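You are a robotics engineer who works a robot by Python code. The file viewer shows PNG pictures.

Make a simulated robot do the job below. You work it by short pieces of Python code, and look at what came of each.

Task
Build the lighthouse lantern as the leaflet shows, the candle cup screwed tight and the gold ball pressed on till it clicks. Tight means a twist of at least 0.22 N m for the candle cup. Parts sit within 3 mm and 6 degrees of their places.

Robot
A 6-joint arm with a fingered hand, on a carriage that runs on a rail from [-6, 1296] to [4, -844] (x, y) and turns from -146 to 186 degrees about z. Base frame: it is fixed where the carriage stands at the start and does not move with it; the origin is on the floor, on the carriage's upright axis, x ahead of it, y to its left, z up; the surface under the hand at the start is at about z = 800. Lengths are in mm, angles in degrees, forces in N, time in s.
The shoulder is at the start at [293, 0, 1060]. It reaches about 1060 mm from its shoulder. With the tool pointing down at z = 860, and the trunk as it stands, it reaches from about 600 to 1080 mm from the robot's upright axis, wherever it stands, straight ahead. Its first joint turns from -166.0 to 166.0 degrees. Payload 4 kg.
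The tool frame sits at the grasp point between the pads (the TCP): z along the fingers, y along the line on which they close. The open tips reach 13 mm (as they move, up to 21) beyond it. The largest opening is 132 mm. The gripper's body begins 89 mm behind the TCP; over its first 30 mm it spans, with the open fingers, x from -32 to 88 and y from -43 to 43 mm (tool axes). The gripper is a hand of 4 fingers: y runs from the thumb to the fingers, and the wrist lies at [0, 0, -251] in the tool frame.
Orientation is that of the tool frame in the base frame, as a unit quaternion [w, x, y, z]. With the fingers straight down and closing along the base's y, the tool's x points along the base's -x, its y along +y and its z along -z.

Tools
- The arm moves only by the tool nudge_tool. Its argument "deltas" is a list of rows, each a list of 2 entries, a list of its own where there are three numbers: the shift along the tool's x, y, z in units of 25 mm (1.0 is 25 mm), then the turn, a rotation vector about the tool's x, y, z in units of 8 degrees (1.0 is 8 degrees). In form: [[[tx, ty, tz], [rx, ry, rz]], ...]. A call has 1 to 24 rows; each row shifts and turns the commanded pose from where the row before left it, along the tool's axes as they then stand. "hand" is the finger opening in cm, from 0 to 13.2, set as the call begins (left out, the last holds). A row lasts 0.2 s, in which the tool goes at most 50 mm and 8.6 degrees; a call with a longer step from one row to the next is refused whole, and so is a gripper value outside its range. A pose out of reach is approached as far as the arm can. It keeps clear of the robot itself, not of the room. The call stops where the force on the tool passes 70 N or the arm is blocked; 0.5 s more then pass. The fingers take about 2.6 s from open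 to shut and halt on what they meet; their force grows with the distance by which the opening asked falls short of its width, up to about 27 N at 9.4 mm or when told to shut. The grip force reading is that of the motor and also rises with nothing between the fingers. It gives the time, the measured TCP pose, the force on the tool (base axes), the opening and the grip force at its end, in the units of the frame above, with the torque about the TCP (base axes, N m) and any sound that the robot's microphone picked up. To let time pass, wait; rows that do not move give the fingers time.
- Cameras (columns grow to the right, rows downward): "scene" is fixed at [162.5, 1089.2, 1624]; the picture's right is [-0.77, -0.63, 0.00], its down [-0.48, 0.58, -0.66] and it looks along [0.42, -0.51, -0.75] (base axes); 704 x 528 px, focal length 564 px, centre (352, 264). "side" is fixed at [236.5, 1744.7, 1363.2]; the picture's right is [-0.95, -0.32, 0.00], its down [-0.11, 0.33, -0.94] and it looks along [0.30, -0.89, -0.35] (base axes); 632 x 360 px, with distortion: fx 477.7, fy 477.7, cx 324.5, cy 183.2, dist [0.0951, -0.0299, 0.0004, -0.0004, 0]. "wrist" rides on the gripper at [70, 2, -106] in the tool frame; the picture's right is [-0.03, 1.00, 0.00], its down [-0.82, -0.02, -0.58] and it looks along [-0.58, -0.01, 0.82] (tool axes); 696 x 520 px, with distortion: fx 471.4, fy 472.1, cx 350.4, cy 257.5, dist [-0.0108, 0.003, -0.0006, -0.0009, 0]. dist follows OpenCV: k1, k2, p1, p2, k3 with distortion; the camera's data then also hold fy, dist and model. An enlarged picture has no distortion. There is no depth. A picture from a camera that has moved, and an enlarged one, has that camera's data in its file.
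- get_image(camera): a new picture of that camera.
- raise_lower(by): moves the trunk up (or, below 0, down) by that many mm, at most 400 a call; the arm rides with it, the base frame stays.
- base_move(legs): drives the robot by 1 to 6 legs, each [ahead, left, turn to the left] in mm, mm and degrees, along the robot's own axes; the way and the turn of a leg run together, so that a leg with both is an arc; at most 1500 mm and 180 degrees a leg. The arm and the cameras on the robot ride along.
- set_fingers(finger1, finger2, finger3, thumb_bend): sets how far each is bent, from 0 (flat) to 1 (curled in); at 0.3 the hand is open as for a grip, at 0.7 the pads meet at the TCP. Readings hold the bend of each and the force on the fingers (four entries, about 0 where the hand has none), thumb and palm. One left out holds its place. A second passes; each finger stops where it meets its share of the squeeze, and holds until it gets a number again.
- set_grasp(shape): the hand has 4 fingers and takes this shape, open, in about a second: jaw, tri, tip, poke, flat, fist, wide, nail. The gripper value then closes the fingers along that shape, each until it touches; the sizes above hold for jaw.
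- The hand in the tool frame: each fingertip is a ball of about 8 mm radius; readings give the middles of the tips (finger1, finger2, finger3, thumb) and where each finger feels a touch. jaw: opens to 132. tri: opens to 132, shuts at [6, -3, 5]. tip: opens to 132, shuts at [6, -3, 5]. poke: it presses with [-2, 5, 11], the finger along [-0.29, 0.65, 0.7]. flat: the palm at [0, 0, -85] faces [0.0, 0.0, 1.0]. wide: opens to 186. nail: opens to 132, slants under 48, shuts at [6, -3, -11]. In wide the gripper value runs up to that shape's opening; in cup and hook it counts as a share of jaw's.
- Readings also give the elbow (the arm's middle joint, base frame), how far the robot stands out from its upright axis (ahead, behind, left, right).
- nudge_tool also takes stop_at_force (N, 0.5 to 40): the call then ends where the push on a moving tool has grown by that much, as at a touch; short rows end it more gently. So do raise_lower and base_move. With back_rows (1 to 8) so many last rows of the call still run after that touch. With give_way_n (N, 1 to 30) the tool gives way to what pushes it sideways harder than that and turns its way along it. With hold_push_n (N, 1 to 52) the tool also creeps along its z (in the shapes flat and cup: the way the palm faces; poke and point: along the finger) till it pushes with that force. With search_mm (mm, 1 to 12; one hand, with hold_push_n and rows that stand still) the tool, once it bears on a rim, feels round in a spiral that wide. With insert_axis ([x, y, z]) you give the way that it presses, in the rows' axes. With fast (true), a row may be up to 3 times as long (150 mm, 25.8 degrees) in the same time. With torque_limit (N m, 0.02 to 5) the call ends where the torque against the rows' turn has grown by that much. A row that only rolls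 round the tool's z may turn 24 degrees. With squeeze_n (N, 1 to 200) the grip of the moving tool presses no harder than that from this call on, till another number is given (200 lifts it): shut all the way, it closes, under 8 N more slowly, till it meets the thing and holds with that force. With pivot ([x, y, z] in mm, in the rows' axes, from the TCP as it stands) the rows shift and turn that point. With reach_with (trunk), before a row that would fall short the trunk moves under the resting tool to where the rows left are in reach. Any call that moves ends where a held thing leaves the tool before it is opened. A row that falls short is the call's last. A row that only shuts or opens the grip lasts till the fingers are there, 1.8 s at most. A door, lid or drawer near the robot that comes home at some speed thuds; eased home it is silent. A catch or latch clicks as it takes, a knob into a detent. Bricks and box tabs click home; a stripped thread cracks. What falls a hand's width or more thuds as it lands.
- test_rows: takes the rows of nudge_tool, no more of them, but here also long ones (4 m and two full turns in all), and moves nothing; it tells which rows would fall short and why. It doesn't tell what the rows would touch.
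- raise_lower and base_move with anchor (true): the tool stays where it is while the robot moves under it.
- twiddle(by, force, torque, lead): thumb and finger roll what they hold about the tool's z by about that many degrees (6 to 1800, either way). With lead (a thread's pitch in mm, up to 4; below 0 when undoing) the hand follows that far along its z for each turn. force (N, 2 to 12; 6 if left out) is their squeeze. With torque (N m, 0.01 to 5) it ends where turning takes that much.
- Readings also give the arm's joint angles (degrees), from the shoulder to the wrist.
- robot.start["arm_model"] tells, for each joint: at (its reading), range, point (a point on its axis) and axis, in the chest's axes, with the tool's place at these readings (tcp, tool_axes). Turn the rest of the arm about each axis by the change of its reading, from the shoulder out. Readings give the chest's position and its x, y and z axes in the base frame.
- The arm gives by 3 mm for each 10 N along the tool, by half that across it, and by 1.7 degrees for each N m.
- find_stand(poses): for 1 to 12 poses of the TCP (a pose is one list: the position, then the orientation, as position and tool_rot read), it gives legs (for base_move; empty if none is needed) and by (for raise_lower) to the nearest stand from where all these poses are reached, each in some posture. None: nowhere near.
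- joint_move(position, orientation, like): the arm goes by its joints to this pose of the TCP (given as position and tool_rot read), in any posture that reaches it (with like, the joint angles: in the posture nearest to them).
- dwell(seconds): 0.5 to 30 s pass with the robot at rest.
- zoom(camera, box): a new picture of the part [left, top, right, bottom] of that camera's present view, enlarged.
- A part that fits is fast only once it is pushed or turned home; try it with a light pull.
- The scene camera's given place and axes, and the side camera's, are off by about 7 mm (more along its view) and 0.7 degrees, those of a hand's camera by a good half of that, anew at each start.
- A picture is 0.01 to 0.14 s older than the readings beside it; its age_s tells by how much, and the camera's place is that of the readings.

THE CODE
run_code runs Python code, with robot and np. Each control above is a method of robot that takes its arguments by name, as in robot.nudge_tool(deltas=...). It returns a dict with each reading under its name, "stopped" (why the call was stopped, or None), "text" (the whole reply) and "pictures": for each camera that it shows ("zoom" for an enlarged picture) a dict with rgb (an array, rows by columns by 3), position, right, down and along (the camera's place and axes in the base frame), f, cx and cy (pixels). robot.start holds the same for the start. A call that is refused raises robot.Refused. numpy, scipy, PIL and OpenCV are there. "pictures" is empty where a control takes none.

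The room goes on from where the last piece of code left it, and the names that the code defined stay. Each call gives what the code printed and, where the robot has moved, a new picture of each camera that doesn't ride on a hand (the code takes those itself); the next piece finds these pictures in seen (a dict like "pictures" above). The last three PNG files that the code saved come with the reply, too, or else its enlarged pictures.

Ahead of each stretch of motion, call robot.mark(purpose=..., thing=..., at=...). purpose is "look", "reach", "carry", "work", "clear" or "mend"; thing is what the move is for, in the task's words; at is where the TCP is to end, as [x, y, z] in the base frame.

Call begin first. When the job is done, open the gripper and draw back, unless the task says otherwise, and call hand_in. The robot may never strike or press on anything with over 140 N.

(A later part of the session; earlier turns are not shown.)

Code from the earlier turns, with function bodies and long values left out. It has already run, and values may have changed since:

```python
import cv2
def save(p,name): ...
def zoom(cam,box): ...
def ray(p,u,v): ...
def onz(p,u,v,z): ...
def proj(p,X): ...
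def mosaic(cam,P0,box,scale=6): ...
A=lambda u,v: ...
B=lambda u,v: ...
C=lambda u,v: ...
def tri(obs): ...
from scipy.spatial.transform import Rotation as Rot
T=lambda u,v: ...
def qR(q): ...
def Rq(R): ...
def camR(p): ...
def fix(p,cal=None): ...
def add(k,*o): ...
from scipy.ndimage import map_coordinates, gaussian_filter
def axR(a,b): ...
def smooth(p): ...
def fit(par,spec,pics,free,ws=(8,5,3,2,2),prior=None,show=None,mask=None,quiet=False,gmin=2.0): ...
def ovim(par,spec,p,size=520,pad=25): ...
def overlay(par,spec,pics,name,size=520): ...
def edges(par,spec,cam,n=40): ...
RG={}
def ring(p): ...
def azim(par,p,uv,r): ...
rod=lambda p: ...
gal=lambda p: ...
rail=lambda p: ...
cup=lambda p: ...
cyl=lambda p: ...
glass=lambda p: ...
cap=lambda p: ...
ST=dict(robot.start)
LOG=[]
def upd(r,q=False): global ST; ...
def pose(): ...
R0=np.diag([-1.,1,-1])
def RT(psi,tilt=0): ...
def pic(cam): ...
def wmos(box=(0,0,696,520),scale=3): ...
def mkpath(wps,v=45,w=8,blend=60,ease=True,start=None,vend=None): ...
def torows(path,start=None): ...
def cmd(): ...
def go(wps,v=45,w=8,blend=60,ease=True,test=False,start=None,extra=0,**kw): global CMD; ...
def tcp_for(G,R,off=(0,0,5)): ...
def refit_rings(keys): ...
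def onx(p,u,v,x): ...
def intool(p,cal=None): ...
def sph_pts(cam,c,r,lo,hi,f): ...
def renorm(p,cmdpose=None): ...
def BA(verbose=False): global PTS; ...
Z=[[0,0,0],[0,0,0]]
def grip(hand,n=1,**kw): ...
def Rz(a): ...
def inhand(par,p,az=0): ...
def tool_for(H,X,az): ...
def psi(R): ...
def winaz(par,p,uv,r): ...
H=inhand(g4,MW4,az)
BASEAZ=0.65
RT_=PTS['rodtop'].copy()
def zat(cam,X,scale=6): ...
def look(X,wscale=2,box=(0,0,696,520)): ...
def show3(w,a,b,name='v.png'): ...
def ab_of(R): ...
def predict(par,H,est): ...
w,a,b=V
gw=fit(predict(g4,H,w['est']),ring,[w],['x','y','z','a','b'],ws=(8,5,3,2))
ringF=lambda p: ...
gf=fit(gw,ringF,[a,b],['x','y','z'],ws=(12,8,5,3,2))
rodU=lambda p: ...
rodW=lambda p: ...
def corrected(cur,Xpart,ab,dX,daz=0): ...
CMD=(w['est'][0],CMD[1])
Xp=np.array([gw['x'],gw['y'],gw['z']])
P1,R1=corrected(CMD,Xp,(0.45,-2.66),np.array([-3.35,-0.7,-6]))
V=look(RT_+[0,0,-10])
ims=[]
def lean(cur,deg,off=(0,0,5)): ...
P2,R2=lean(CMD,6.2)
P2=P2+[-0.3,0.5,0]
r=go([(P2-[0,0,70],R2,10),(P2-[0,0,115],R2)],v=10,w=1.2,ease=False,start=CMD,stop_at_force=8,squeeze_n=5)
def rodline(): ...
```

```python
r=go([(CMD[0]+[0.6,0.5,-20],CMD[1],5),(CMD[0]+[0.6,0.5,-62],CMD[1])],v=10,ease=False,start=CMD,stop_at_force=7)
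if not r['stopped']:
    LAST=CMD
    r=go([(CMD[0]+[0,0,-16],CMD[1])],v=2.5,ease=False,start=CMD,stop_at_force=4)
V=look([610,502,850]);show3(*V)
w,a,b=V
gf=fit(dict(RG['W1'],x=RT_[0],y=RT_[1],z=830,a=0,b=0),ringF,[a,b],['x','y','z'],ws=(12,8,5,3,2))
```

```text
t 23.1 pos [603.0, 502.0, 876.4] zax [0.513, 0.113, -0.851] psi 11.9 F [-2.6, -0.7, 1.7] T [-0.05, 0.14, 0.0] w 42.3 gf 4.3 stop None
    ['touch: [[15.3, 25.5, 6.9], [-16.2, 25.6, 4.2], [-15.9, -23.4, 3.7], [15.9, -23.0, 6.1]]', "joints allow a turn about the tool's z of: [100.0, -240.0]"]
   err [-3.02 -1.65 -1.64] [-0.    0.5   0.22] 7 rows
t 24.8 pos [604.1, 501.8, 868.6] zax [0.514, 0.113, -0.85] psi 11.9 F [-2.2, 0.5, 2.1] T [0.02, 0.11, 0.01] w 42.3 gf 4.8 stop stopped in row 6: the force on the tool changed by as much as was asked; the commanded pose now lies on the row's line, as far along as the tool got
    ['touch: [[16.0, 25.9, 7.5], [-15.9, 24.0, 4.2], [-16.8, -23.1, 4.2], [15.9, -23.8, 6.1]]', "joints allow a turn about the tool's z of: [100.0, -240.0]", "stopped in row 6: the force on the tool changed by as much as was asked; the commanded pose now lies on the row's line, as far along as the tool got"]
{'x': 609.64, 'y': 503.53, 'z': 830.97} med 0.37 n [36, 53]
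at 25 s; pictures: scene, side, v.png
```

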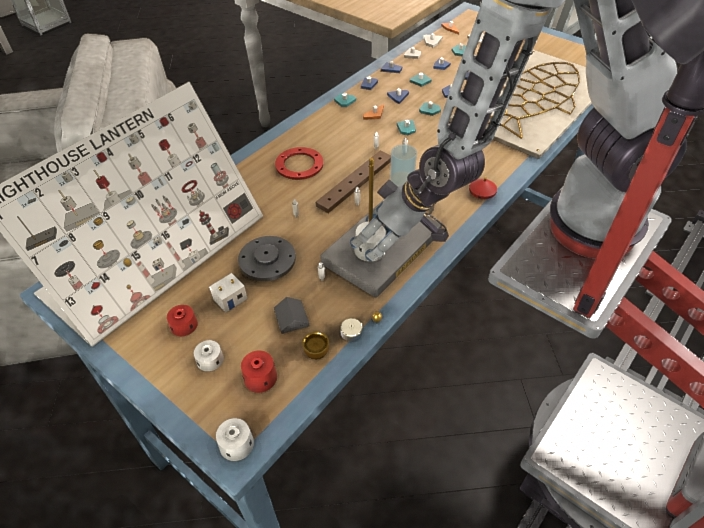

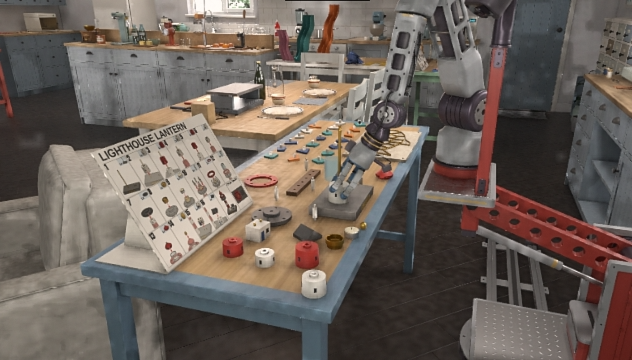

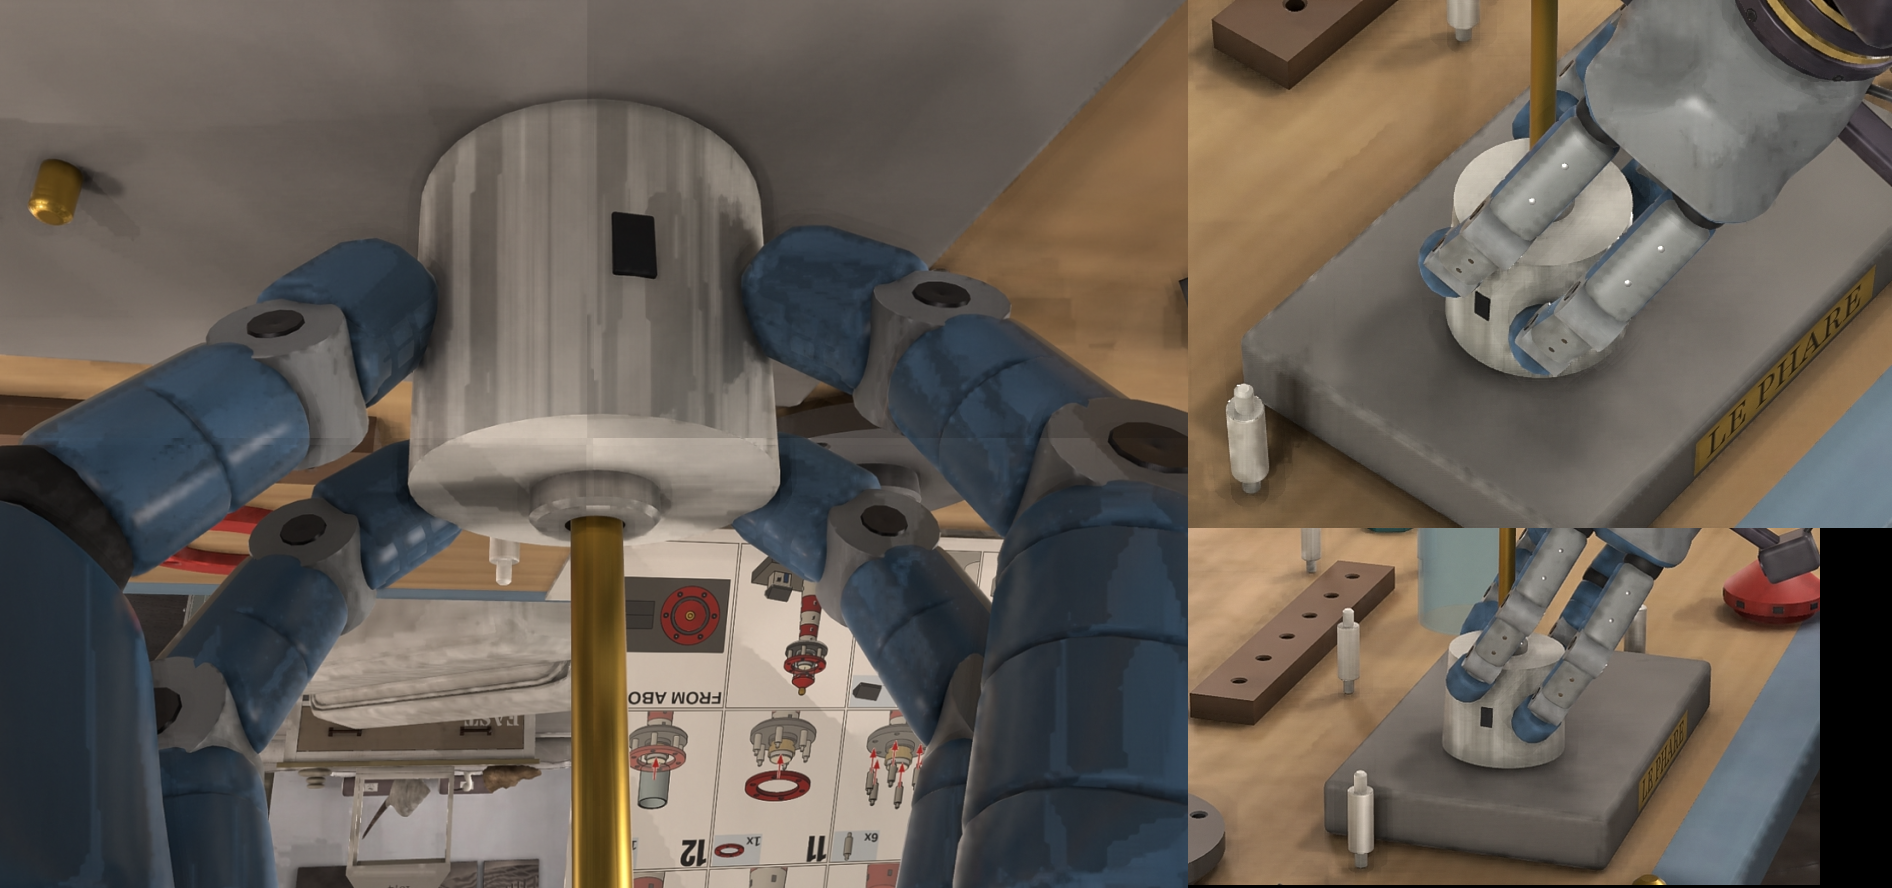

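```python
def handsph(width,shape='jaw'):
    yt=width/2+8;S=[]
    for sx in(18,-18):
        for sy in(1,-1):
            ch=np.array([[sx,sy*yt,5,9.5],[sx,sy*min(yt+10,max(yt,66)),-17,10.5],[sx,sy*np.clip(yt+6,36,58),-48,11],[sx,sy*33,-85,11]])
            for i in range(3):S+=[ch[i]+(ch[i+1]-ch[i])*s for s in np.linspace(0,1,4)]
    for x in(-22,0,22):
        for y in(-32,-10,10,32):
            for z in(-97,-115,-130):S.append([x,y,z,13])
    S+=[[-50,y,z,11] for y in(-6,6) for z in(-128,-143)]+[[75,2,-112,19],[50,2,-112,10],[0,0,-160,30],[0,0,-195,42],[0,0,-251,52]]
    return np.array(S,float)
OB={k:[g['x'],g['y'],g['r0'],g['z']+g['h']+2] for k,g in RG.items()}
for k,r_,zt in(('rodtop',4,1050),('gal',56,822),('wick',19,825),('ball',9,821),('cap',30,843),*[('p%d'%i,5.5,849) for i in range(1,7)]):OB[k]=[*PTS[k][:2],r_,zt]
OB['cup']=[551,727,23,824];OB['glass']=[705,263,28,878];OB['house']=[752,742,32,846];OB['roof']=[642,716,37,825]
OB['W1']=[*RT_[:2],30,880]
def clear(wps,width,start=None,skip=(),n=4,S=None,**kw):
    path=mkpath(wps,v=6,w=1.5,ease=False,start=start or cmd(),**kw);S=handsph(width) if S is None else S;out={}
    for P,R in path:
        c=P+S[:,:3]@R.T
        for k,(x,y,r_,zt,*zb) in OB.items():
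            if k in skip:continue
            dr=np.hypot(c[:,0]-x,c[:,1]-y)-r_;dz=c[:,2]-zt
            if zb:dz=np.maximum(dz,zb[0]-c[:,2])
            d=np.where((dr>0)&(dz>0),np.hypot(dr,dz),np.maximum(dr,dz))-S[:,3]
            if d.min()<out.get(k,(1e9,))[0]:out[k]=(round(float(d.min()),1),P.round().tolist(),S[d.argmin(),:3].round().tolist())
        d=c[:,2]-801-S[:,3]
        if d.min()<out.get('table',(1e9,))[0]:out['table']=(round(float(d.min()),1),P.round().tolist(),S[d.argmin(),:3].round().tolist())
    for k,v in sorted(out.items(),key=lambda a:a[1][0])[:n]:print('  clear',k,v)
def go(wps,v=45,w=8,blend=60,ease=True,test=False,start=None,extra=0,pre=0,**kw):
    global CMD
    s=start or cmd();path=mkpath(wps,v,w,blend,ease,s);rows=[Z]*pre+torows(path,s)+[Z]*extra
    if test:
        t=robot.test_rows(deltas=rows[:24] if len(rows)<=24 else torows(path[1::2]+path[-1:],s)[:24])['text'];return '%d rows: '%len(rows)+t.split('\nfingertips')[0]
    for i in range(0,len(rows),24):
        r=upd(robot.nudge_tool(deltas=rows[i:i+24],**kw))
        if r['stopped']:break
    if r['stopped']:
        j=int(np.argmin([np.linalg.norm(q-pose()[0]) for q,_ in path]));CMD=(pose()[0],path[j][1])
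    else:
        CMD=path[-1];print('   err',(pose()[0]-path[-1][0]).round(2),np.degrees(Rot.from_matrix(pose()[1]@path[-1][1].T).as_rotvec()).round(2),len(rows),'rows')
    return r
def upd(r,q=False):
    global ST
    ST=dict(ST,**{k:v for k,v in r.items()});LOG.append({k:v for k,v in r.items() if k!='pictures'})
    R=qR(ST['tool_rot'])
    print('t',ST['t'],'pos',ST['position'],'tilt %.1f psi %.1f'%(np.degrees(np.arccos(-R[2,2])),psi(R)),'F',ST['contact_force'],'T',ST['wrist_torque'],'w',ST['width'],'gf',ST['gripper_force'])
    known=set(robot.start.keys())|{'touch',"joints allow a turn about the tool's z of"}
    ex=[l for l in r['text'].split('\n') if l.split(':')[0] not in known]
    if ex: print('   ',ex)
    return r
CMD=(w['est'][0],LAST[1])
def dirv(a):return np.array([np.cos(np.radians(a)),np.sin(np.radians(a)),0])
g=RG['R2'];Rg=RT(78,35);Pg=tcp_for([g['x'],g['y'],g['z']+27],Rg)
wps=[(CMD[0]-50*dirv(12)+[0,0,185],CMD[1],45),([555,680,1030],RT(45,33),80),(Pg+[0,0,58],Rg)]
clear(wps+[(Pg,Rg)],72,n=6);print(go(wps+[(Pg,Rg)],test=True))
```

```text
clear W1 (6.1, [604.0, 501.0, 875.0], [-18.0, 44.0, 5.0])
  clear table (7.9, [587.0, 823.0, 833.0], [18.0, 44.0, 5.0])
  clear rodtop (8.4, [556.0, 541.0, 1048.0], [-18.0, -44.0, 5.0])
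  clear R2 (9.1, [587.0, 823.0, 833.0], [-18.0, 44.0, 5.0])
  clear W5 (21.8, [587.0, 823.0, 833.0], [-18.0, -44.0, 5.0])
  clear roof (25.3, [587.0, 823.0, 833.0], [18.0, -53.0, -27.0])
16 rows: would fall short: row 14, 15 (row 14: joint 6 at its end (1 is at the shoulder); short by 21.0 mm and 3.0 degrees; another posture of the arm reaches the last pose; with reach_with the robot looks for a place from which the rows are in reach)
at 25 s; pictures: scene, side
```

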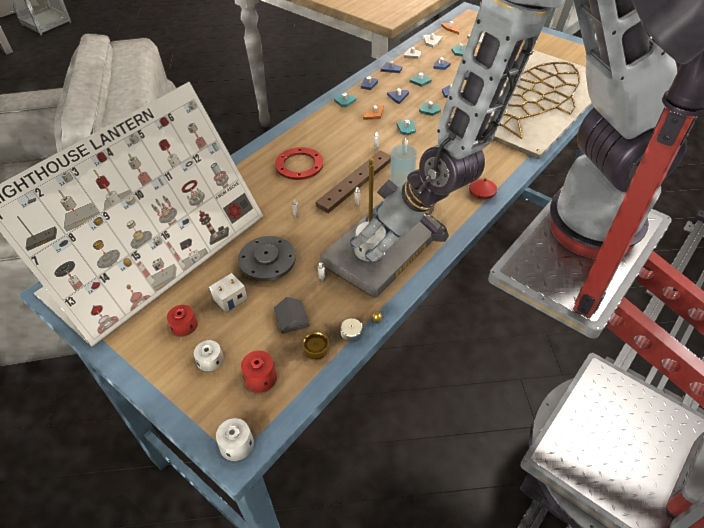

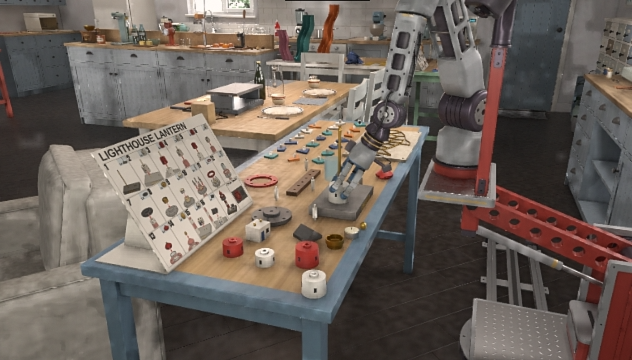

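```python
AM=robot.start['arm_model']
def FK(q,chest):
    R=np.eye(3);t=np.zeros(3)
    for i in range(7):
        ax=np.array(AM['axis'][i],float)
        if not ax.any():continue
        Q=Rot.from_rotvec(ax/np.linalg.norm(ax)*np.radians(q[i]-AM['at'][i])).as_matrix();pt=np.array(AM['point'][i])
        t=t+R@(pt-Q@pt);R=R@Q
    return chest+t+R@np.array(AM['tcp']),R@R0
IDX=[0,1,3,4,5,6]
def IK(P,R,q0,chest):
    q=np.array(q0,float)
    def e(q):
        p,r=FK(q,chest);return np.r_[P-p,300*Rot.from_matrix(R@r.T).as_rotvec()]
    for _ in range(30):
        e0=e(q)
        if np.abs(e0).max()<.02:break
        J=np.stack([(e0-e(q+.01*np.eye(7)[i]))/.01 for i in IDX],1);d=np.linalg.solve(J.T@J+1e-3*np.eye(6),J.T@e0);q[IDX]+=d*min(1,10/np.abs(d).max())
    return q,np.abs(e0).max()
def joints(wps,start=None,q0=None,chest=None,every=3,pr=True,**kw):
    chest=np.array(ST['chest position'] if chest is None else chest,float);q=np.array(ST['joint angles'] if q0 is None else q0,float);Q=[]
    path=mkpath(wps,v=22,w=4,ease=False,start=start or cmd(),**kw)
    for P,R in path:q,e=IK(P,R,q,chest);Q.append(np.r_[q,e])
    Q=np.array(Q)
    if pr:
        print(' min',Q.min(0).round(),'max',Q.max(0).round(),'step',np.abs(np.diff(Q,axis=0)).max(0).round()[:7],'end',Q[-1,:7].round())
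    return Q[-1,:7]
print(ST['joint angles'],FK(ST['joint angles'],np.array(ST['chest position']))[0],ST['position'])
for ps in(78,70,60,-8,0,10):
    Rg=RT(ps,35);Pg=tcp_for([g['x'],g['y'],g['z']+27],Rg)
    wps=[(CMD[0]-50*dirv(12)+[0,0,185],CMD[1],45),([555,680,1030],RT((ps+12)/2,33),80),(Pg+[0,0,58],Rg),(Pg,Rg)]
    print(ps);joints(wps)
```

```text
[-54.6, 21.5, 0.0, 145.4, -117.7, 23.6, 68.1] [605.36 501.12 867.8 ] [604.1, 501.8, 868.6]
78
 min [ -65.   -7.    0.  108. -109.    4. -216.    0.] max [-56.  42.   0. 146. 112.  33.  60.   0.] step [ 1.  4.  0.  2. 33.  3. 36.] end [ -61.   42.    0.  108.  112.   11. -216.]
70
 min [ -66.   -6.    0.  109. -109.    2. -239.    0.] max [-56.  42.   0. 146. 143.  33.  60.   0.] step [ 1.  4.  0.  2. 56.  3. 58.] end [ -63.   42.    0.  109.  143.    7. -239.]
60
 min [ -68.   -6.    0.  109. -151.    4.  -19.    0.] max [-56.  42.   0. 146. -46.  33.  66.   0.] step [ 2.  4.  0.  2. 26.  3. 25.] end [ -65.   42.    0.  109. -151.    6.   66.]
-8
 min [ -77.   -6.    0.   84. -109.   22.   -1.    0.] max [-56.  53.   0. 146. -45.  53.  60.   0.] step [ 2.  4.  0.  3. 11.  4. 11.] end [-77.  53.   0.  84. -47.  51.  28.]
0
 min [ -76.   -6.    0.   89. -109.   22.   -1.    0.] max [-56.  51.   0. 146. -46.  47.  60.   0.] step [ 2.  4.  0.  3. 11.  3. 11.] end [-76.  51.   0.  89. -52.  45.  26.]
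10
 min [ -76.   -6.    0.   94. -109.   22.   -2.    0.] max [-56.  48.   0. 146. -46.  41.  60.   0.] step [ 2.  4.  0.  3. 11.  3. 11.] end [-76.  48.   0.  94. -59.  38.  24.]
at 25 s; pictures: none, as the robot has not moved
```

```python
Rg=RT(-9,35);Pg=tcp_for([g['x'],g['y'],g['z']+27],Rg)
wps=[(CMD[0]-50*dirv(12)+[0,0,185],CMD[1],45),([560,700,1020],RT(2,33),80),(Pg+[0,0,58],Rg)]
clear(wps+[(Pg,Rg)],72,n=6);t=go(wps+[(Pg,Rg)],test=True);print(t)
assert 'every row' in t
robot.mark(purpose='clear',thing='largest white tower ring',at=wps[0][0].tolist())
r=grip(7.2)
robot.mark(purpose='reach',thing='large red tower ring',at=Pg.tolist())
r=go(wps)
V=look([g['x'],g['y'],830]);show3(*V);w,a,b=V
gw=fit(g,ring,[w],['x','y','z'],ws=(30,20,12,8,5,3,2));print(g['x'],g['y'],g['z'],w['est'][0])
a1,b1=zat('scene',[610,502,860]),zat('side',[610,502,860])
T1=fit(dict(RG['W1'],x=RT_[0],y=RT_[1],z=830,a=0,b=0),ring,[a1,b1],['x','y','z'],show='o.png')
```

```text
clear W1 (6.1, [604.0, 501.0, 875.0], [-18.0, 44.0, 5.0])
  clear R2 (6.8, [584.0, 824.0, 863.0], [18.0, 44.0, 5.0])
  clear table (7.9, [584.0, 826.0, 833.0], [18.0, 44.0, 5.0])
  clear rodtop (14.1, [557.0, 542.0, 1046.0], [-18.0, -44.0, 5.0])
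  clear cup (18.9, [584.0, 826.0, 833.0], [18.0, -54.0, -17.0])
  clear W3 (19.5, [584.0, 826.0, 833.0], [18.0, 51.0, -38.0])
16 rows: would fall short: row 9, 10, 11, 12, 13, 14, 15, 16 (row 9: the arm would meet the robot's body; short by 5.0 mm and 0.0 degrees; another posture of the arm reaches the last pose; with reach_with the robot looks for a place from which the rows are in reach)
Traceback (most recent call last):
  File "code28", line 5, in <module>
    assert 'every row' in t
           ^^^^^^^^^^^^^^^^
AssertionError
at 25 s; pictures: scene, side
```

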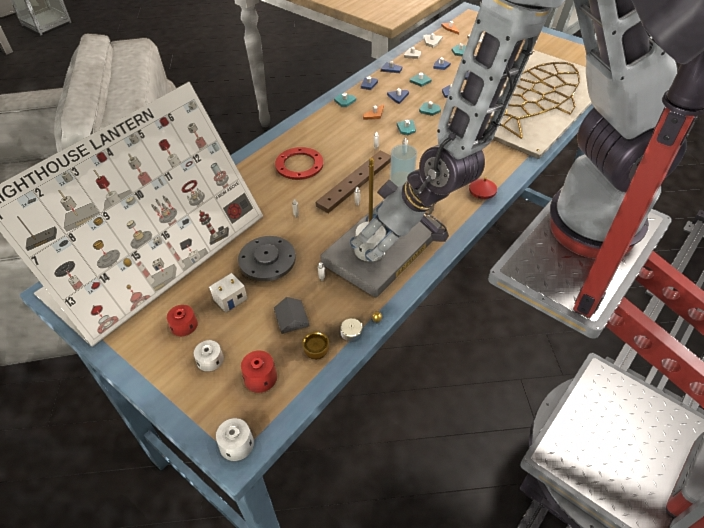

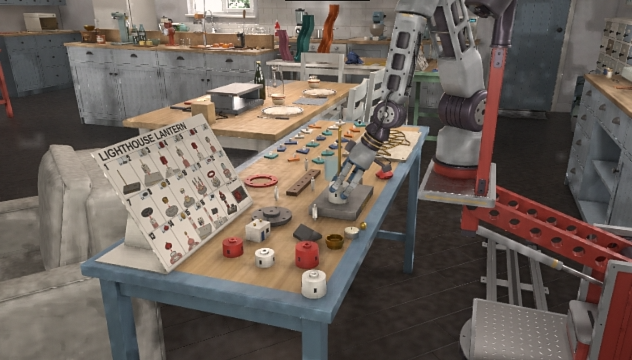

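```python
wps=[(CMD[0]-45*dirv(12)+[0,0,195],CMD[1])]
t=go(wps,test=True);print(t);assert 'every row' in t
robot.mark(purpose='clear',thing='largest white tower ring',at=wps[0][0].tolist())
r=go(wps,hand=7.2,pre=1,squeeze_n=10)
robot.mark(purpose='reach',thing='large red tower ring',at=Pg.tolist())
r=upd(robot.base_move(legs=[[-10,-78,15]]));print(r['robot x, y, heading'],r['chest position'],r['chest axes'])
CMD=None
w=renorm(wmos(scale=2));save(w['rgb'],'w.png')
```

```text
7 rows: every row is in reach
t 28.5 pos [563.8, 493.0, 1066.9] tilt 31.9 psi 11.9 F [0.7, 0.4, 0.1] T [0.03, -0.02, 0.0] w 71.7 gf 0.0
   err [2.59 0.76 2.88] [0.02 0.25 0.22] 8 rows
t 30.0 pos [472.8, 549.8, 1065.9] tilt 32.1 psi 26.7 F [0.2, 0.2, 0.7] T [0.02, 0.0, 0.01] w 71.7 gf 0.0
[1.9, 138.0, 14.6] [282.6, 212.6, 1060.9] [[0.9667, 0.2559, 0.0], [-0.2559, 0.9667, 0.0], [0.0, 0.0, 1.0]]
at 30 s; pictures: scene, side, w.png
```

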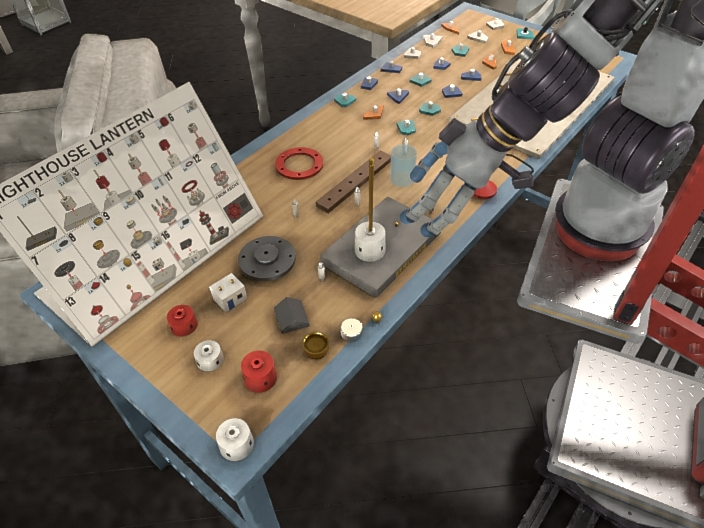

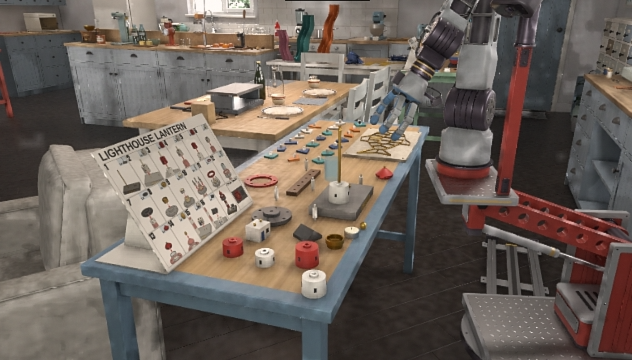

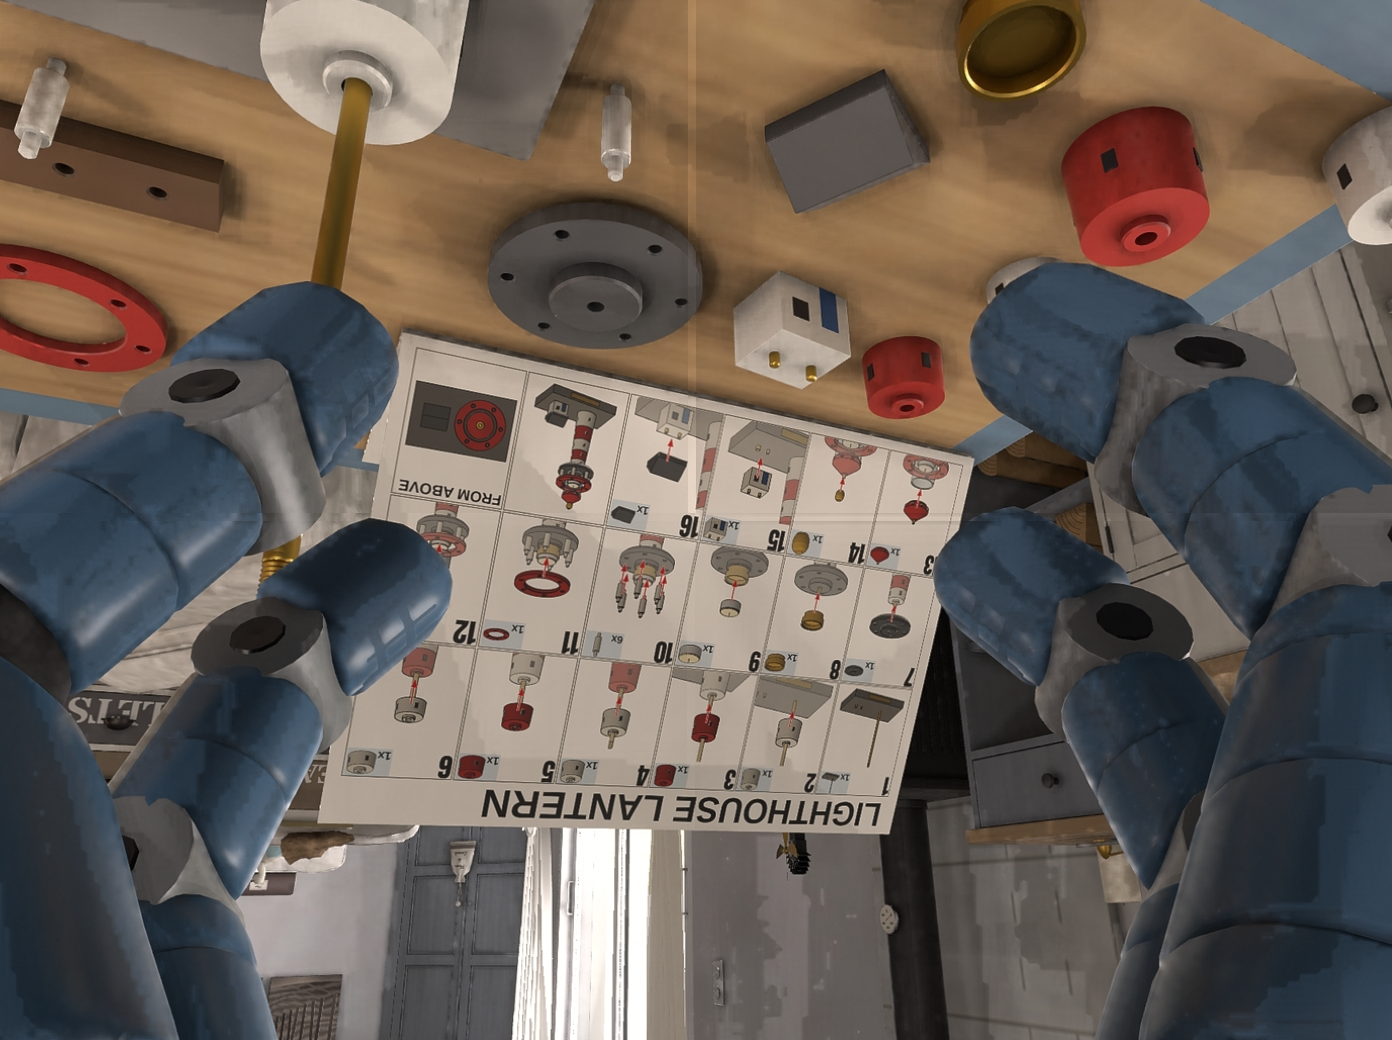

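```python
MW5=w
for k,uv in {'gal':(596,306),'g0':(562,235),'g1':(655,249),'g3':(625,337),'g4':(544,326),'k1':(157,192),'k2':(62,168),'R2':(1148,238),'R4':(907,408),'p5':(615,176),'p3':(29,153),'r0':(18,268),'r1':(119,303),'r2':(143,350),'r3':(81,362)}.items():add(k,(MW5,uv))
BA(['rodtop','R2','R4','gal','p5'])
refit_rings(['R2','W3','R4','W5']);RT_=PTS['rodtop'].copy()
def FK(q,chest):
    R=np.eye(3);t=np.zeros(3)
    for i in range(7):
        ax=np.array(AM['axis'][i],float)
        if not ax.any():continue
        Q=Rot.from_rotvec(ax/np.linalg.norm(ax)*np.radians(q[i]-AM['at'][i])).as_matrix();pt=np.array(AM['point'][i])
        t=t+R@(pt-Q@pt);R=R@Q
    Cx=np.array(ST['chest axes']).T
    return chest+Cx@(t+R@np.array(AM['tcp'])),Cx@R@R0
CMD=w['est'];g=RG['R2']
Rg=RT(-9,35);Pg=tcp_for([g['x'],g['y'],g['z']+27],Rg)
wps=[([545,750,990],RT(2,34),80),(Pg+[0,0,58],Rg)]
clear(wps+[(Pg,Rg)],72,n=6);t=go(wps+[(Pg,Rg)],test=True);print(t);joints(wps)
assert 'every row' in t
r=go(wps)
V=look([g['x'],g['y'],830]);show3(*V);w,a,b=V
gw=fit(g,ring,[w],['x','y','z'],ws=(30,20,12,8,5,3,2));print(g['x'],g['y'],g['z'],w['est'][0])
a1,b1=zat('scene',[610,502,860]),zat('side',[610,502,860])
T1=fit(dict(RG['W1'],x=RT_[0],y=RT_[1],z=830,a=0,b=0),ring,[a1,b1],['x','y','z'],show='o.png')
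```

```text
{'scene': array([  3.55,   3.96, -13.16,   0.43,  -0.69,   0.28]), 'side': array([ 0.82, -0.97,  4.87, -0.01,  0.18, -0.17]), 'wrist': array([ 1.49, -1.11,  1.97, -0.14, -0.03, -0.17])} 
sd [1.95 1.73 1.9  0.09 0.1  0.08 2.21 1.69 2.83 0.06 0.09 0.09 0.39 0.76 1.21 0.13 0.12 0.11] rms 0.42140260651214567
[[-0.26  0.03  0.7   0.04 -0.03  0.  ]
 [-0.23  0.17 -0.51 -0.01 -0.02 -0.01]
 [ 0.2  -0.19 -0.42 -0.1   0.   -0.05]
 [-0.08 -0.45  0.28  0.03 -0.01 -0.  ]]
rodtop [ 609.4  502.5 1049.6] [1.2 1.2 1.3] [[-0.1, 1.1], [0.5, -1.7]]
R4 [772.4 837.7 836.3] [1.3 1.  1.3] [[0.4, 0.3], [-0.9, -0.8], [0.3, -0.6]]
R2 [587.  826.1 848.9] [1.1 1.  1.3] [[0.5, 1.0], [-0.5, -0.7], [-0.6, 0.4]]
gal [764.3 633.5 826.7] [1.2 0.8 1.3] [[0.1, -0.0], [-0.5, 0.1], [-0.1, -0.3], [-0.1, 0.5]]
p5 [649.1 600.8 848. ] [1.1 0.8 1.2] [[-0.5, 0.4], [0.4, -0.2], [-0.5, -0.1]]
{'x': 586.96, 'y': 826.2, 'z': 801.02} med 0.25 n [118, 121]
{'x': 531.83, 'y': 931.13, 'z': 801.13} med 0.25 n [121, 120]
{'x': 772.37, 'y': 837.85, 'z': 800.6} med 0.24 n [121, 105]
{'x': 680.12, 'y': 856.08, 'z': 800.98} med 0.01 n [119, 115]
  clear table (7.2, [584.0, 827.0, 832.0], [18.0, 44.0, 5.0])
  clear R2 (7.8, [583.0, 825.0, 862.0], [18.0, 44.0, 5.0])
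  clear W3 (18.8, [584.0, 827.0, 832.0], [18.0, 51.0, -38.0])
  clear cup (19.1, [584.0, 827.0, 832.0], [18.0, -54.0, -17.0])
  clear roof (35.5, [584.0, 827.0, 832.0], [-18.0, -44.0, 5.0])
  clear W5 (40.8, [584.0, 827.0, 832.0], [-18.0, 44.0, 5.0])
11 rows: every row is in reach
 min [-62.  -6.   0.  82. -48.  36.  -5.   0.] max [-61.  49.   0. 136. -44.  55.  23.   0.] step [0. 4. 0. 4. 2. 1. 4.] end [-61.  49.   0.  82. -44.  55.  23.]
t 32.4 pos [582.6, 825.9, 888.0] tilt 35.0 psi -8.8 F [-1.0, 0.0, -0.1] T [-0.01, -0.03, 0.02] w 71.7 gf 0.0
   err [-1.52 -0.75 -2.11] [ 0.   -0.02  0.22] 10 rows
{'x': 586.19, 'y': 826.02, 'z': 802.94} med 0.17 n [104]
586.9554865738261 826.1974494920455 801.0169189936305 [583.27 826.49 888.35]
{'x': 608.04, 'y': 501.99, 'z': 829.19} med 0.49 n [19, 40]
at 32 s; pictures: scene, side, v.png, o.png
```

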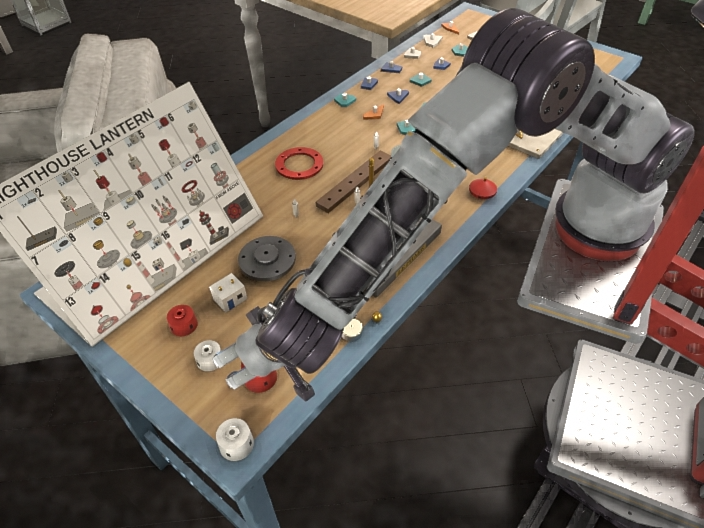

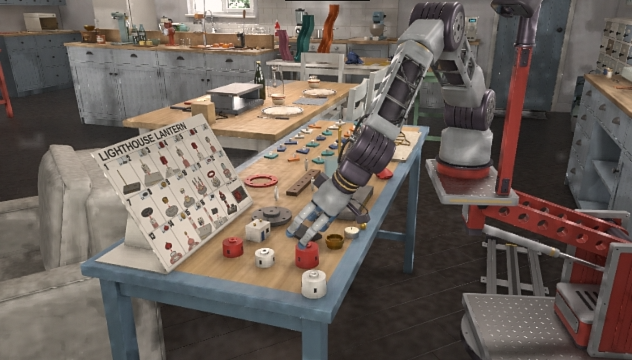

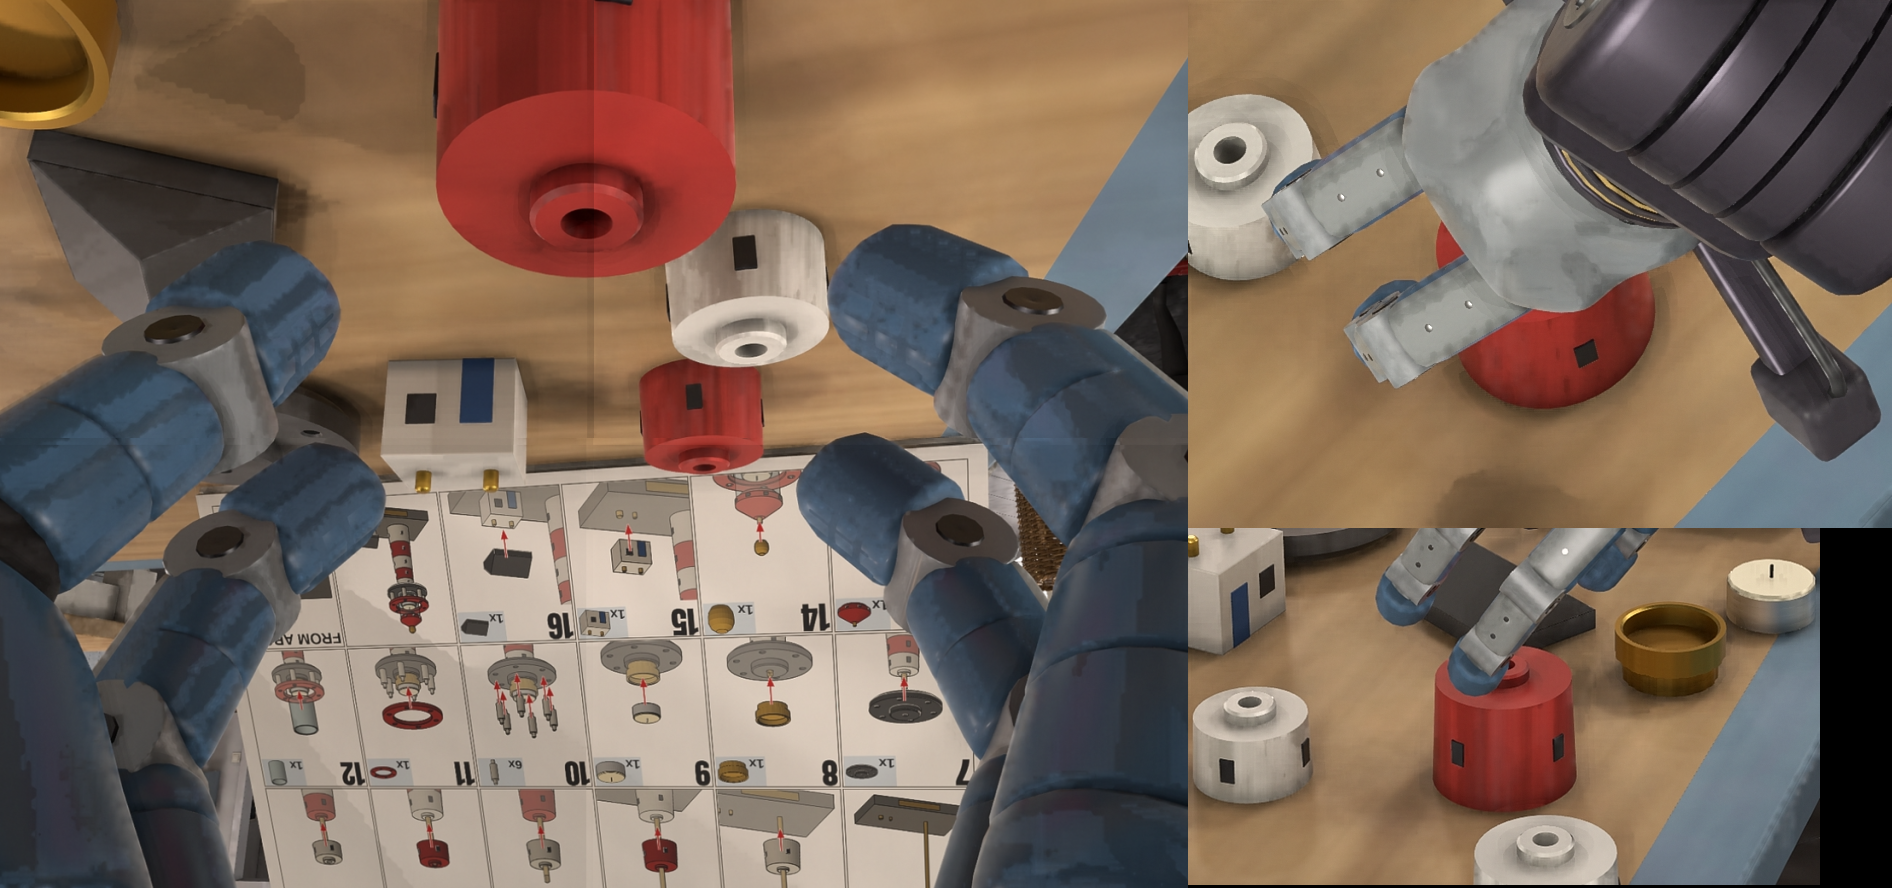

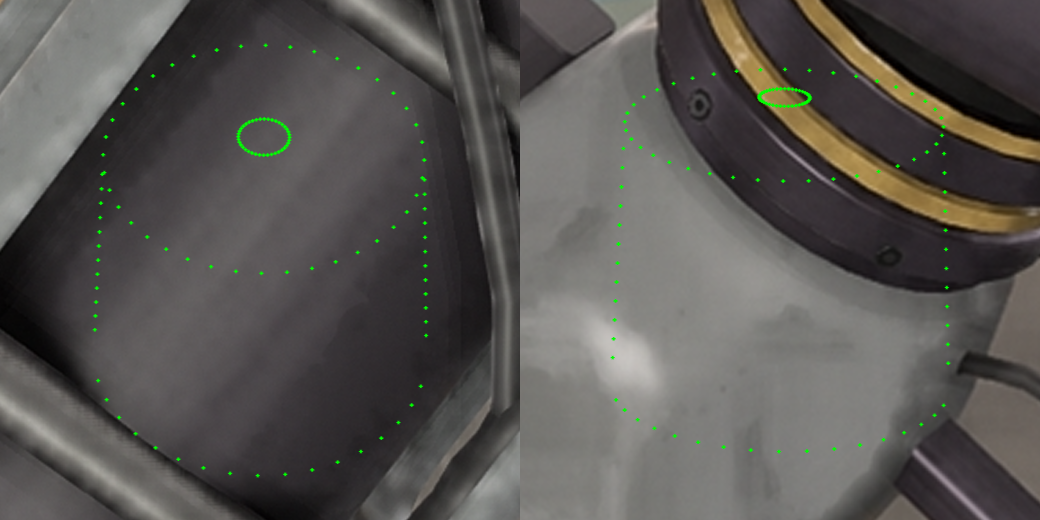

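```python
def find_window(par,p,r,h):
    """azimuth of the darkest window on the side facing the camera"""
    f=fix(p);Rr=axR(par['a'],par['b']);o=np.array([par['x'],par['y'],par['z']]);c=Rr.T@(f['position']-o);ph=np.degrees(np.arctan2(c[1],c[0]))
    az=ph+np.arange(-52,52,.25);zz=np.linspace(h-2.5,h+2.5,7)
    X=np.stack([r*np.cos(np.radians(az))[:,None]+0*zz,r*np.sin(np.radians(az))[:,None]+0*zz,0*az[:,None]+zz],-1)@Rr.T+o
    uv=proj(f,X);v=map_coordinates(smooth(p)[...,0],[uv[...,1],uv[...,0]],order=1).mean(1)
    n=int(np.degrees(6/r)/.25);sm=np.convolve(v,np.ones(n)/n,'valid');i=sm.argmin()
    return az[i]+(n-1)*.125,sm[i],np.median(v)
def pick_ring(k,gw,Rg,hG,sq=10):
    global CMD,H,gh
    CMD=(w['est'][0],CMD[1]);Pg=tcp_for([gw['x'],gw['y'],gw['z']+hG],Rg)
    go([(Pg,Rg)],v=25);grip(0,squeeze_n=sq)
    w2=renorm(wmos(scale=2),CMD);w2['wk']=1.5
    gh=fit(dict(gw),ring,[w2],['x','y','z','a','b'],ws=(20,12,8,5,3,2),show='o.png')
    az=find_window(gh,w2,(gh['r0']+gh['r1'])/2+.6,gh['h']/2+.5);print('window',az)
    H=inhand(gh,w2,az[0]);CMD=(w2['est'][0],CMD[1]);return w2
gw['z']-=0.8
w2=pick_ring('R2',gw,Rg,26)
Pt,Rt=tool_for(H,RT_+[0,0,14],180+BASEAZ);print(Pt,psi(Rt))
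wps=[(CMD[0]+[0,0,110],CMD[1],70),([600,625,Pt[2]+12],Rt,70),(Pt,Rt)]
t=go(wps,test=True);print(t);joints(wps+[(Pt-[0,0,186],Rt)])
```

```text
t 34.0 pos [582.2, 826.9, 832.6] tilt 35.0 psi -8.9 F [-0.3, 0.3, 0.0] T [-0.01, 0.03, -0.01] w 71.7 gf 0.1
   err [-1.16  0.43  0.37] [-0.07 -0.01  0.08] 5 rows
t 35.7 pos [582.1, 826.9, 832.9] tilt 35.0 psi -8.9 F [0.5, -0.4, 0.6] T [-0.03, 0.02, 0.0] w 40.3 gf 9.8
    ['mean force: [0.02, -0.05, -0.06]']
    [5.1, 4.7, 4.8, 0.1, 5.4, 0.0] [[17.4, 28.6, 5.0], [-18.3, 27.6, 4.6], [-18.3, -26.6, 5.0], [19.2, -27.7, 4.9]]
{'x': 586.72, 'y': 826.87, 'z': 801.72, 'a': -0.07, 'b': -0.64} med 0.17 n [107]
window (np.float64(123.51374398106006), np.float64(27.591916415156145), np.float32(81.2988))
[ 607.47  500.06 1094.53] 48.255186668209426
14 rows: every row is in reach
 min [ -61.   -8.    0.   82.  -48.    6. -260.    0.] max [-23.  52.   0. 148. 161.  55.  26.   0.] step [ 3.  4.  0.  4. 44.  4. 45.] end [ -23.   14.    0.  148.  161.   17. -260.]
at 36 s; pictures: scene, side, o.png
```

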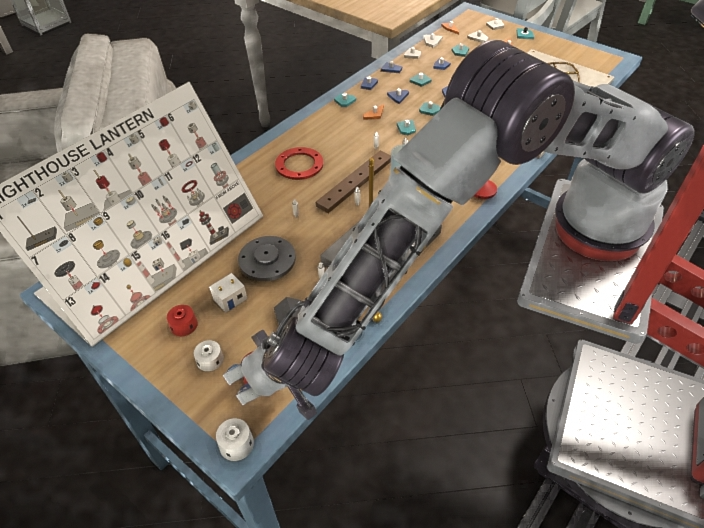

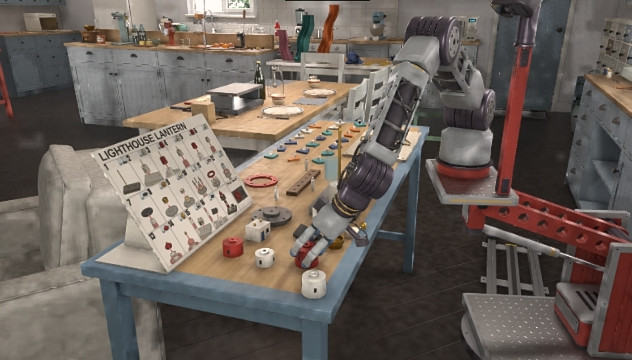

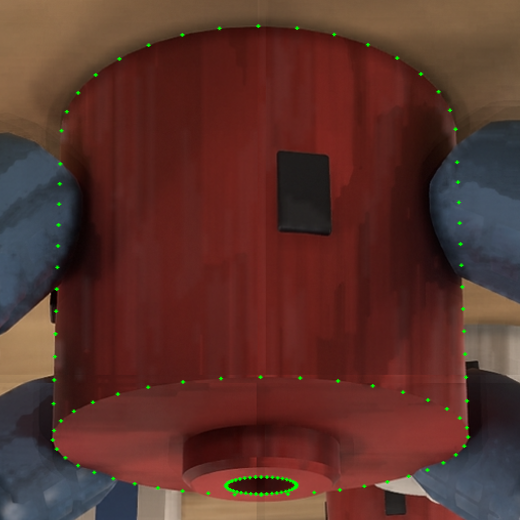

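```python
def find_window(par,p,r,h,span=50):
    f=fix(p);Rr=axR(par['a'],par['b']);o=np.array([par['x'],par['y'],par['z']]);c=Rr.T@(f['position']-o);ph=np.degrees(np.arctan2(c[1],c[0]))
    az=ph+np.arange(-span-10,span+10,.25);zz=np.linspace(h-2.5,h+2.5,7)
    X=np.stack([r*np.cos(np.radians(az))[:,None]+0*zz,r*np.sin(np.radians(az))[:,None]+0*zz,0*az[:,None]+zz],-1)@Rr.T+o
    uv=proj(f,X);v=np.log(5+map_coordinates(smooth(p)[...,0],[uv[...,1],uv[...,0]],order=1).mean(1))
    n=int(np.degrees(3/r)/.25);I=np.arange(n+10,len(az)-n-10)
    sc=np.array([min(v[i-n-10:i-n-2].mean(),v[i+n+2:i+n+10].mean())-v[i-n+2:i+n-2].mean() for i in I]);sc=np.convolve(sc,np.ones(5)/5,'same')
    return float(az[I[sc.argmax()]]),round(float(sc.max()),2)
az=find_window(gh,w2,27.6,22);print(az);H=inhand(gh,w2,az[0])
Pt,Rt=tool_for(H,RT_+[0,0,14],180+BASEAZ);print(Pt,psi(Rt))
wps=[(CMD[0]+[0,0,110],CMD[1],70),([600,625,Pt[2]+12],Rt,70),(Pt,Rt)]
t=go(wps,test=True);print(t);joints(wps+[(Pt-[0,0,186],Rt)])
assert 'every row' in t and 5<psi(Rt)<20
def hover_measure(gh,H):
    global V,w,a,b
    V=look(RT_+[0,0,15]);show3(*V);w,a,b=V
    gw=fit(predict(gh,H,w['est']),ring,[w],['x','y','z','a','b'],ws=(12,8,5,3,2))
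    gf=fit(gw,ringF,[a,b],['x','y','z'],ws=(12,8,5,3,2))
    gf2=fit(gf,ringF,[a,b],['x','y','z','a','b'],ws=(3,2))
    rf=fit(dict(x=RT_[0],y=RT_[1],z=RT_[2],r=3.95),rodU,[a,b],['x','y'])
    rw=fit(dict(x=RT_[0],y=RT_[1],z=RT_[2],r=3.95),rodW,[w],['x','y'],ws=(20,12,8,5,3,2))
    save(np.hstack([ovim(gw,ring,w,450),ovim(gf,ringF,a,450),ovim(gf,ringF,b,450),ovim(rw,rodW,w,450)]),'o.png')
    df=np.array([gf['x']-rf['x'],gf['y']-rf['y']]);dw=np.array([gw['x']-rw['x'],gw['y']-rw['y']])
    ps=psi(w['est'][1]);rows=[(dirv(ps+90)[:2]/.15,dw),(dirv(ps)[:2]/1.,dw),(dirv(28)[:2]/.2,df),(dirv(118)[:2]/.7,df)]
    d=np.linalg.lstsq(np.array([r_ for r_,_ in rows]),np.array([r_@v for r_,v in rows]),rcond=None)[0]
    print('offset fixed',df,'wrist',dw,'->',d)
    return gw,gf,d
robot.mark(purpose='carry',thing='large red tower ring',at=(Pt-[0,0,184]).tolist())
r=go(wps)
gw,gf,d=hover_measure(gh,H);print(find_window(gw,w,27.6,22))
```

```text
(159.51374398106006, 0.92)
[ 606.39  501.65 1094.53] 12.255186668209415
13 rows: every row is in reach
 min [ -61.   -4.    0.   82. -107.   22.  -14.    0.] max [-40.  52.   0. 144. -42.  56.  56.   0.] step [ 2.  3.  0.  3. 10.  3. 11.] end [ -40.   16.    0.  144. -107.   23.   56.]
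t 38.8 pos [606.0, 501.4, 1097.6] tilt 34.3 psi 12.2 F [0.1, -0.4, -0.5] T [-0.01, 0.0, -0.01] w 39.2 gf 6.7
   err [-0.39 -0.25  3.07] [ 0.28  0.08 -0.06] 13 rows
{'x': 611.7, 'y': 503.06, 'z': 1065.22, 'a': 0.89, 'b': -4.27} med 0.16 n [111]
{'x': 613.09, 'y': 503.01, 'z': 1066.34} med 0.38 n [45, 52]
{'x': 613.05, 'y': 502.78, 'z': 1066.57, 'a': 0.01, 'b': -4.42} med 0.37 n [48, 53]
{'x': 610.07, 'y': 501.96} med 0.37 n [24, 24]
{'x': 609.75, 'y': 503.67} med 0.02 n [22]
offset fixed [3.02 1.05] wrist [ 1.95 -0.61] -> [ 3.56 -0.18]
(-180.91387582646703, 0.99)
at 39 s; pictures: scene, side, v.png, o.png
```

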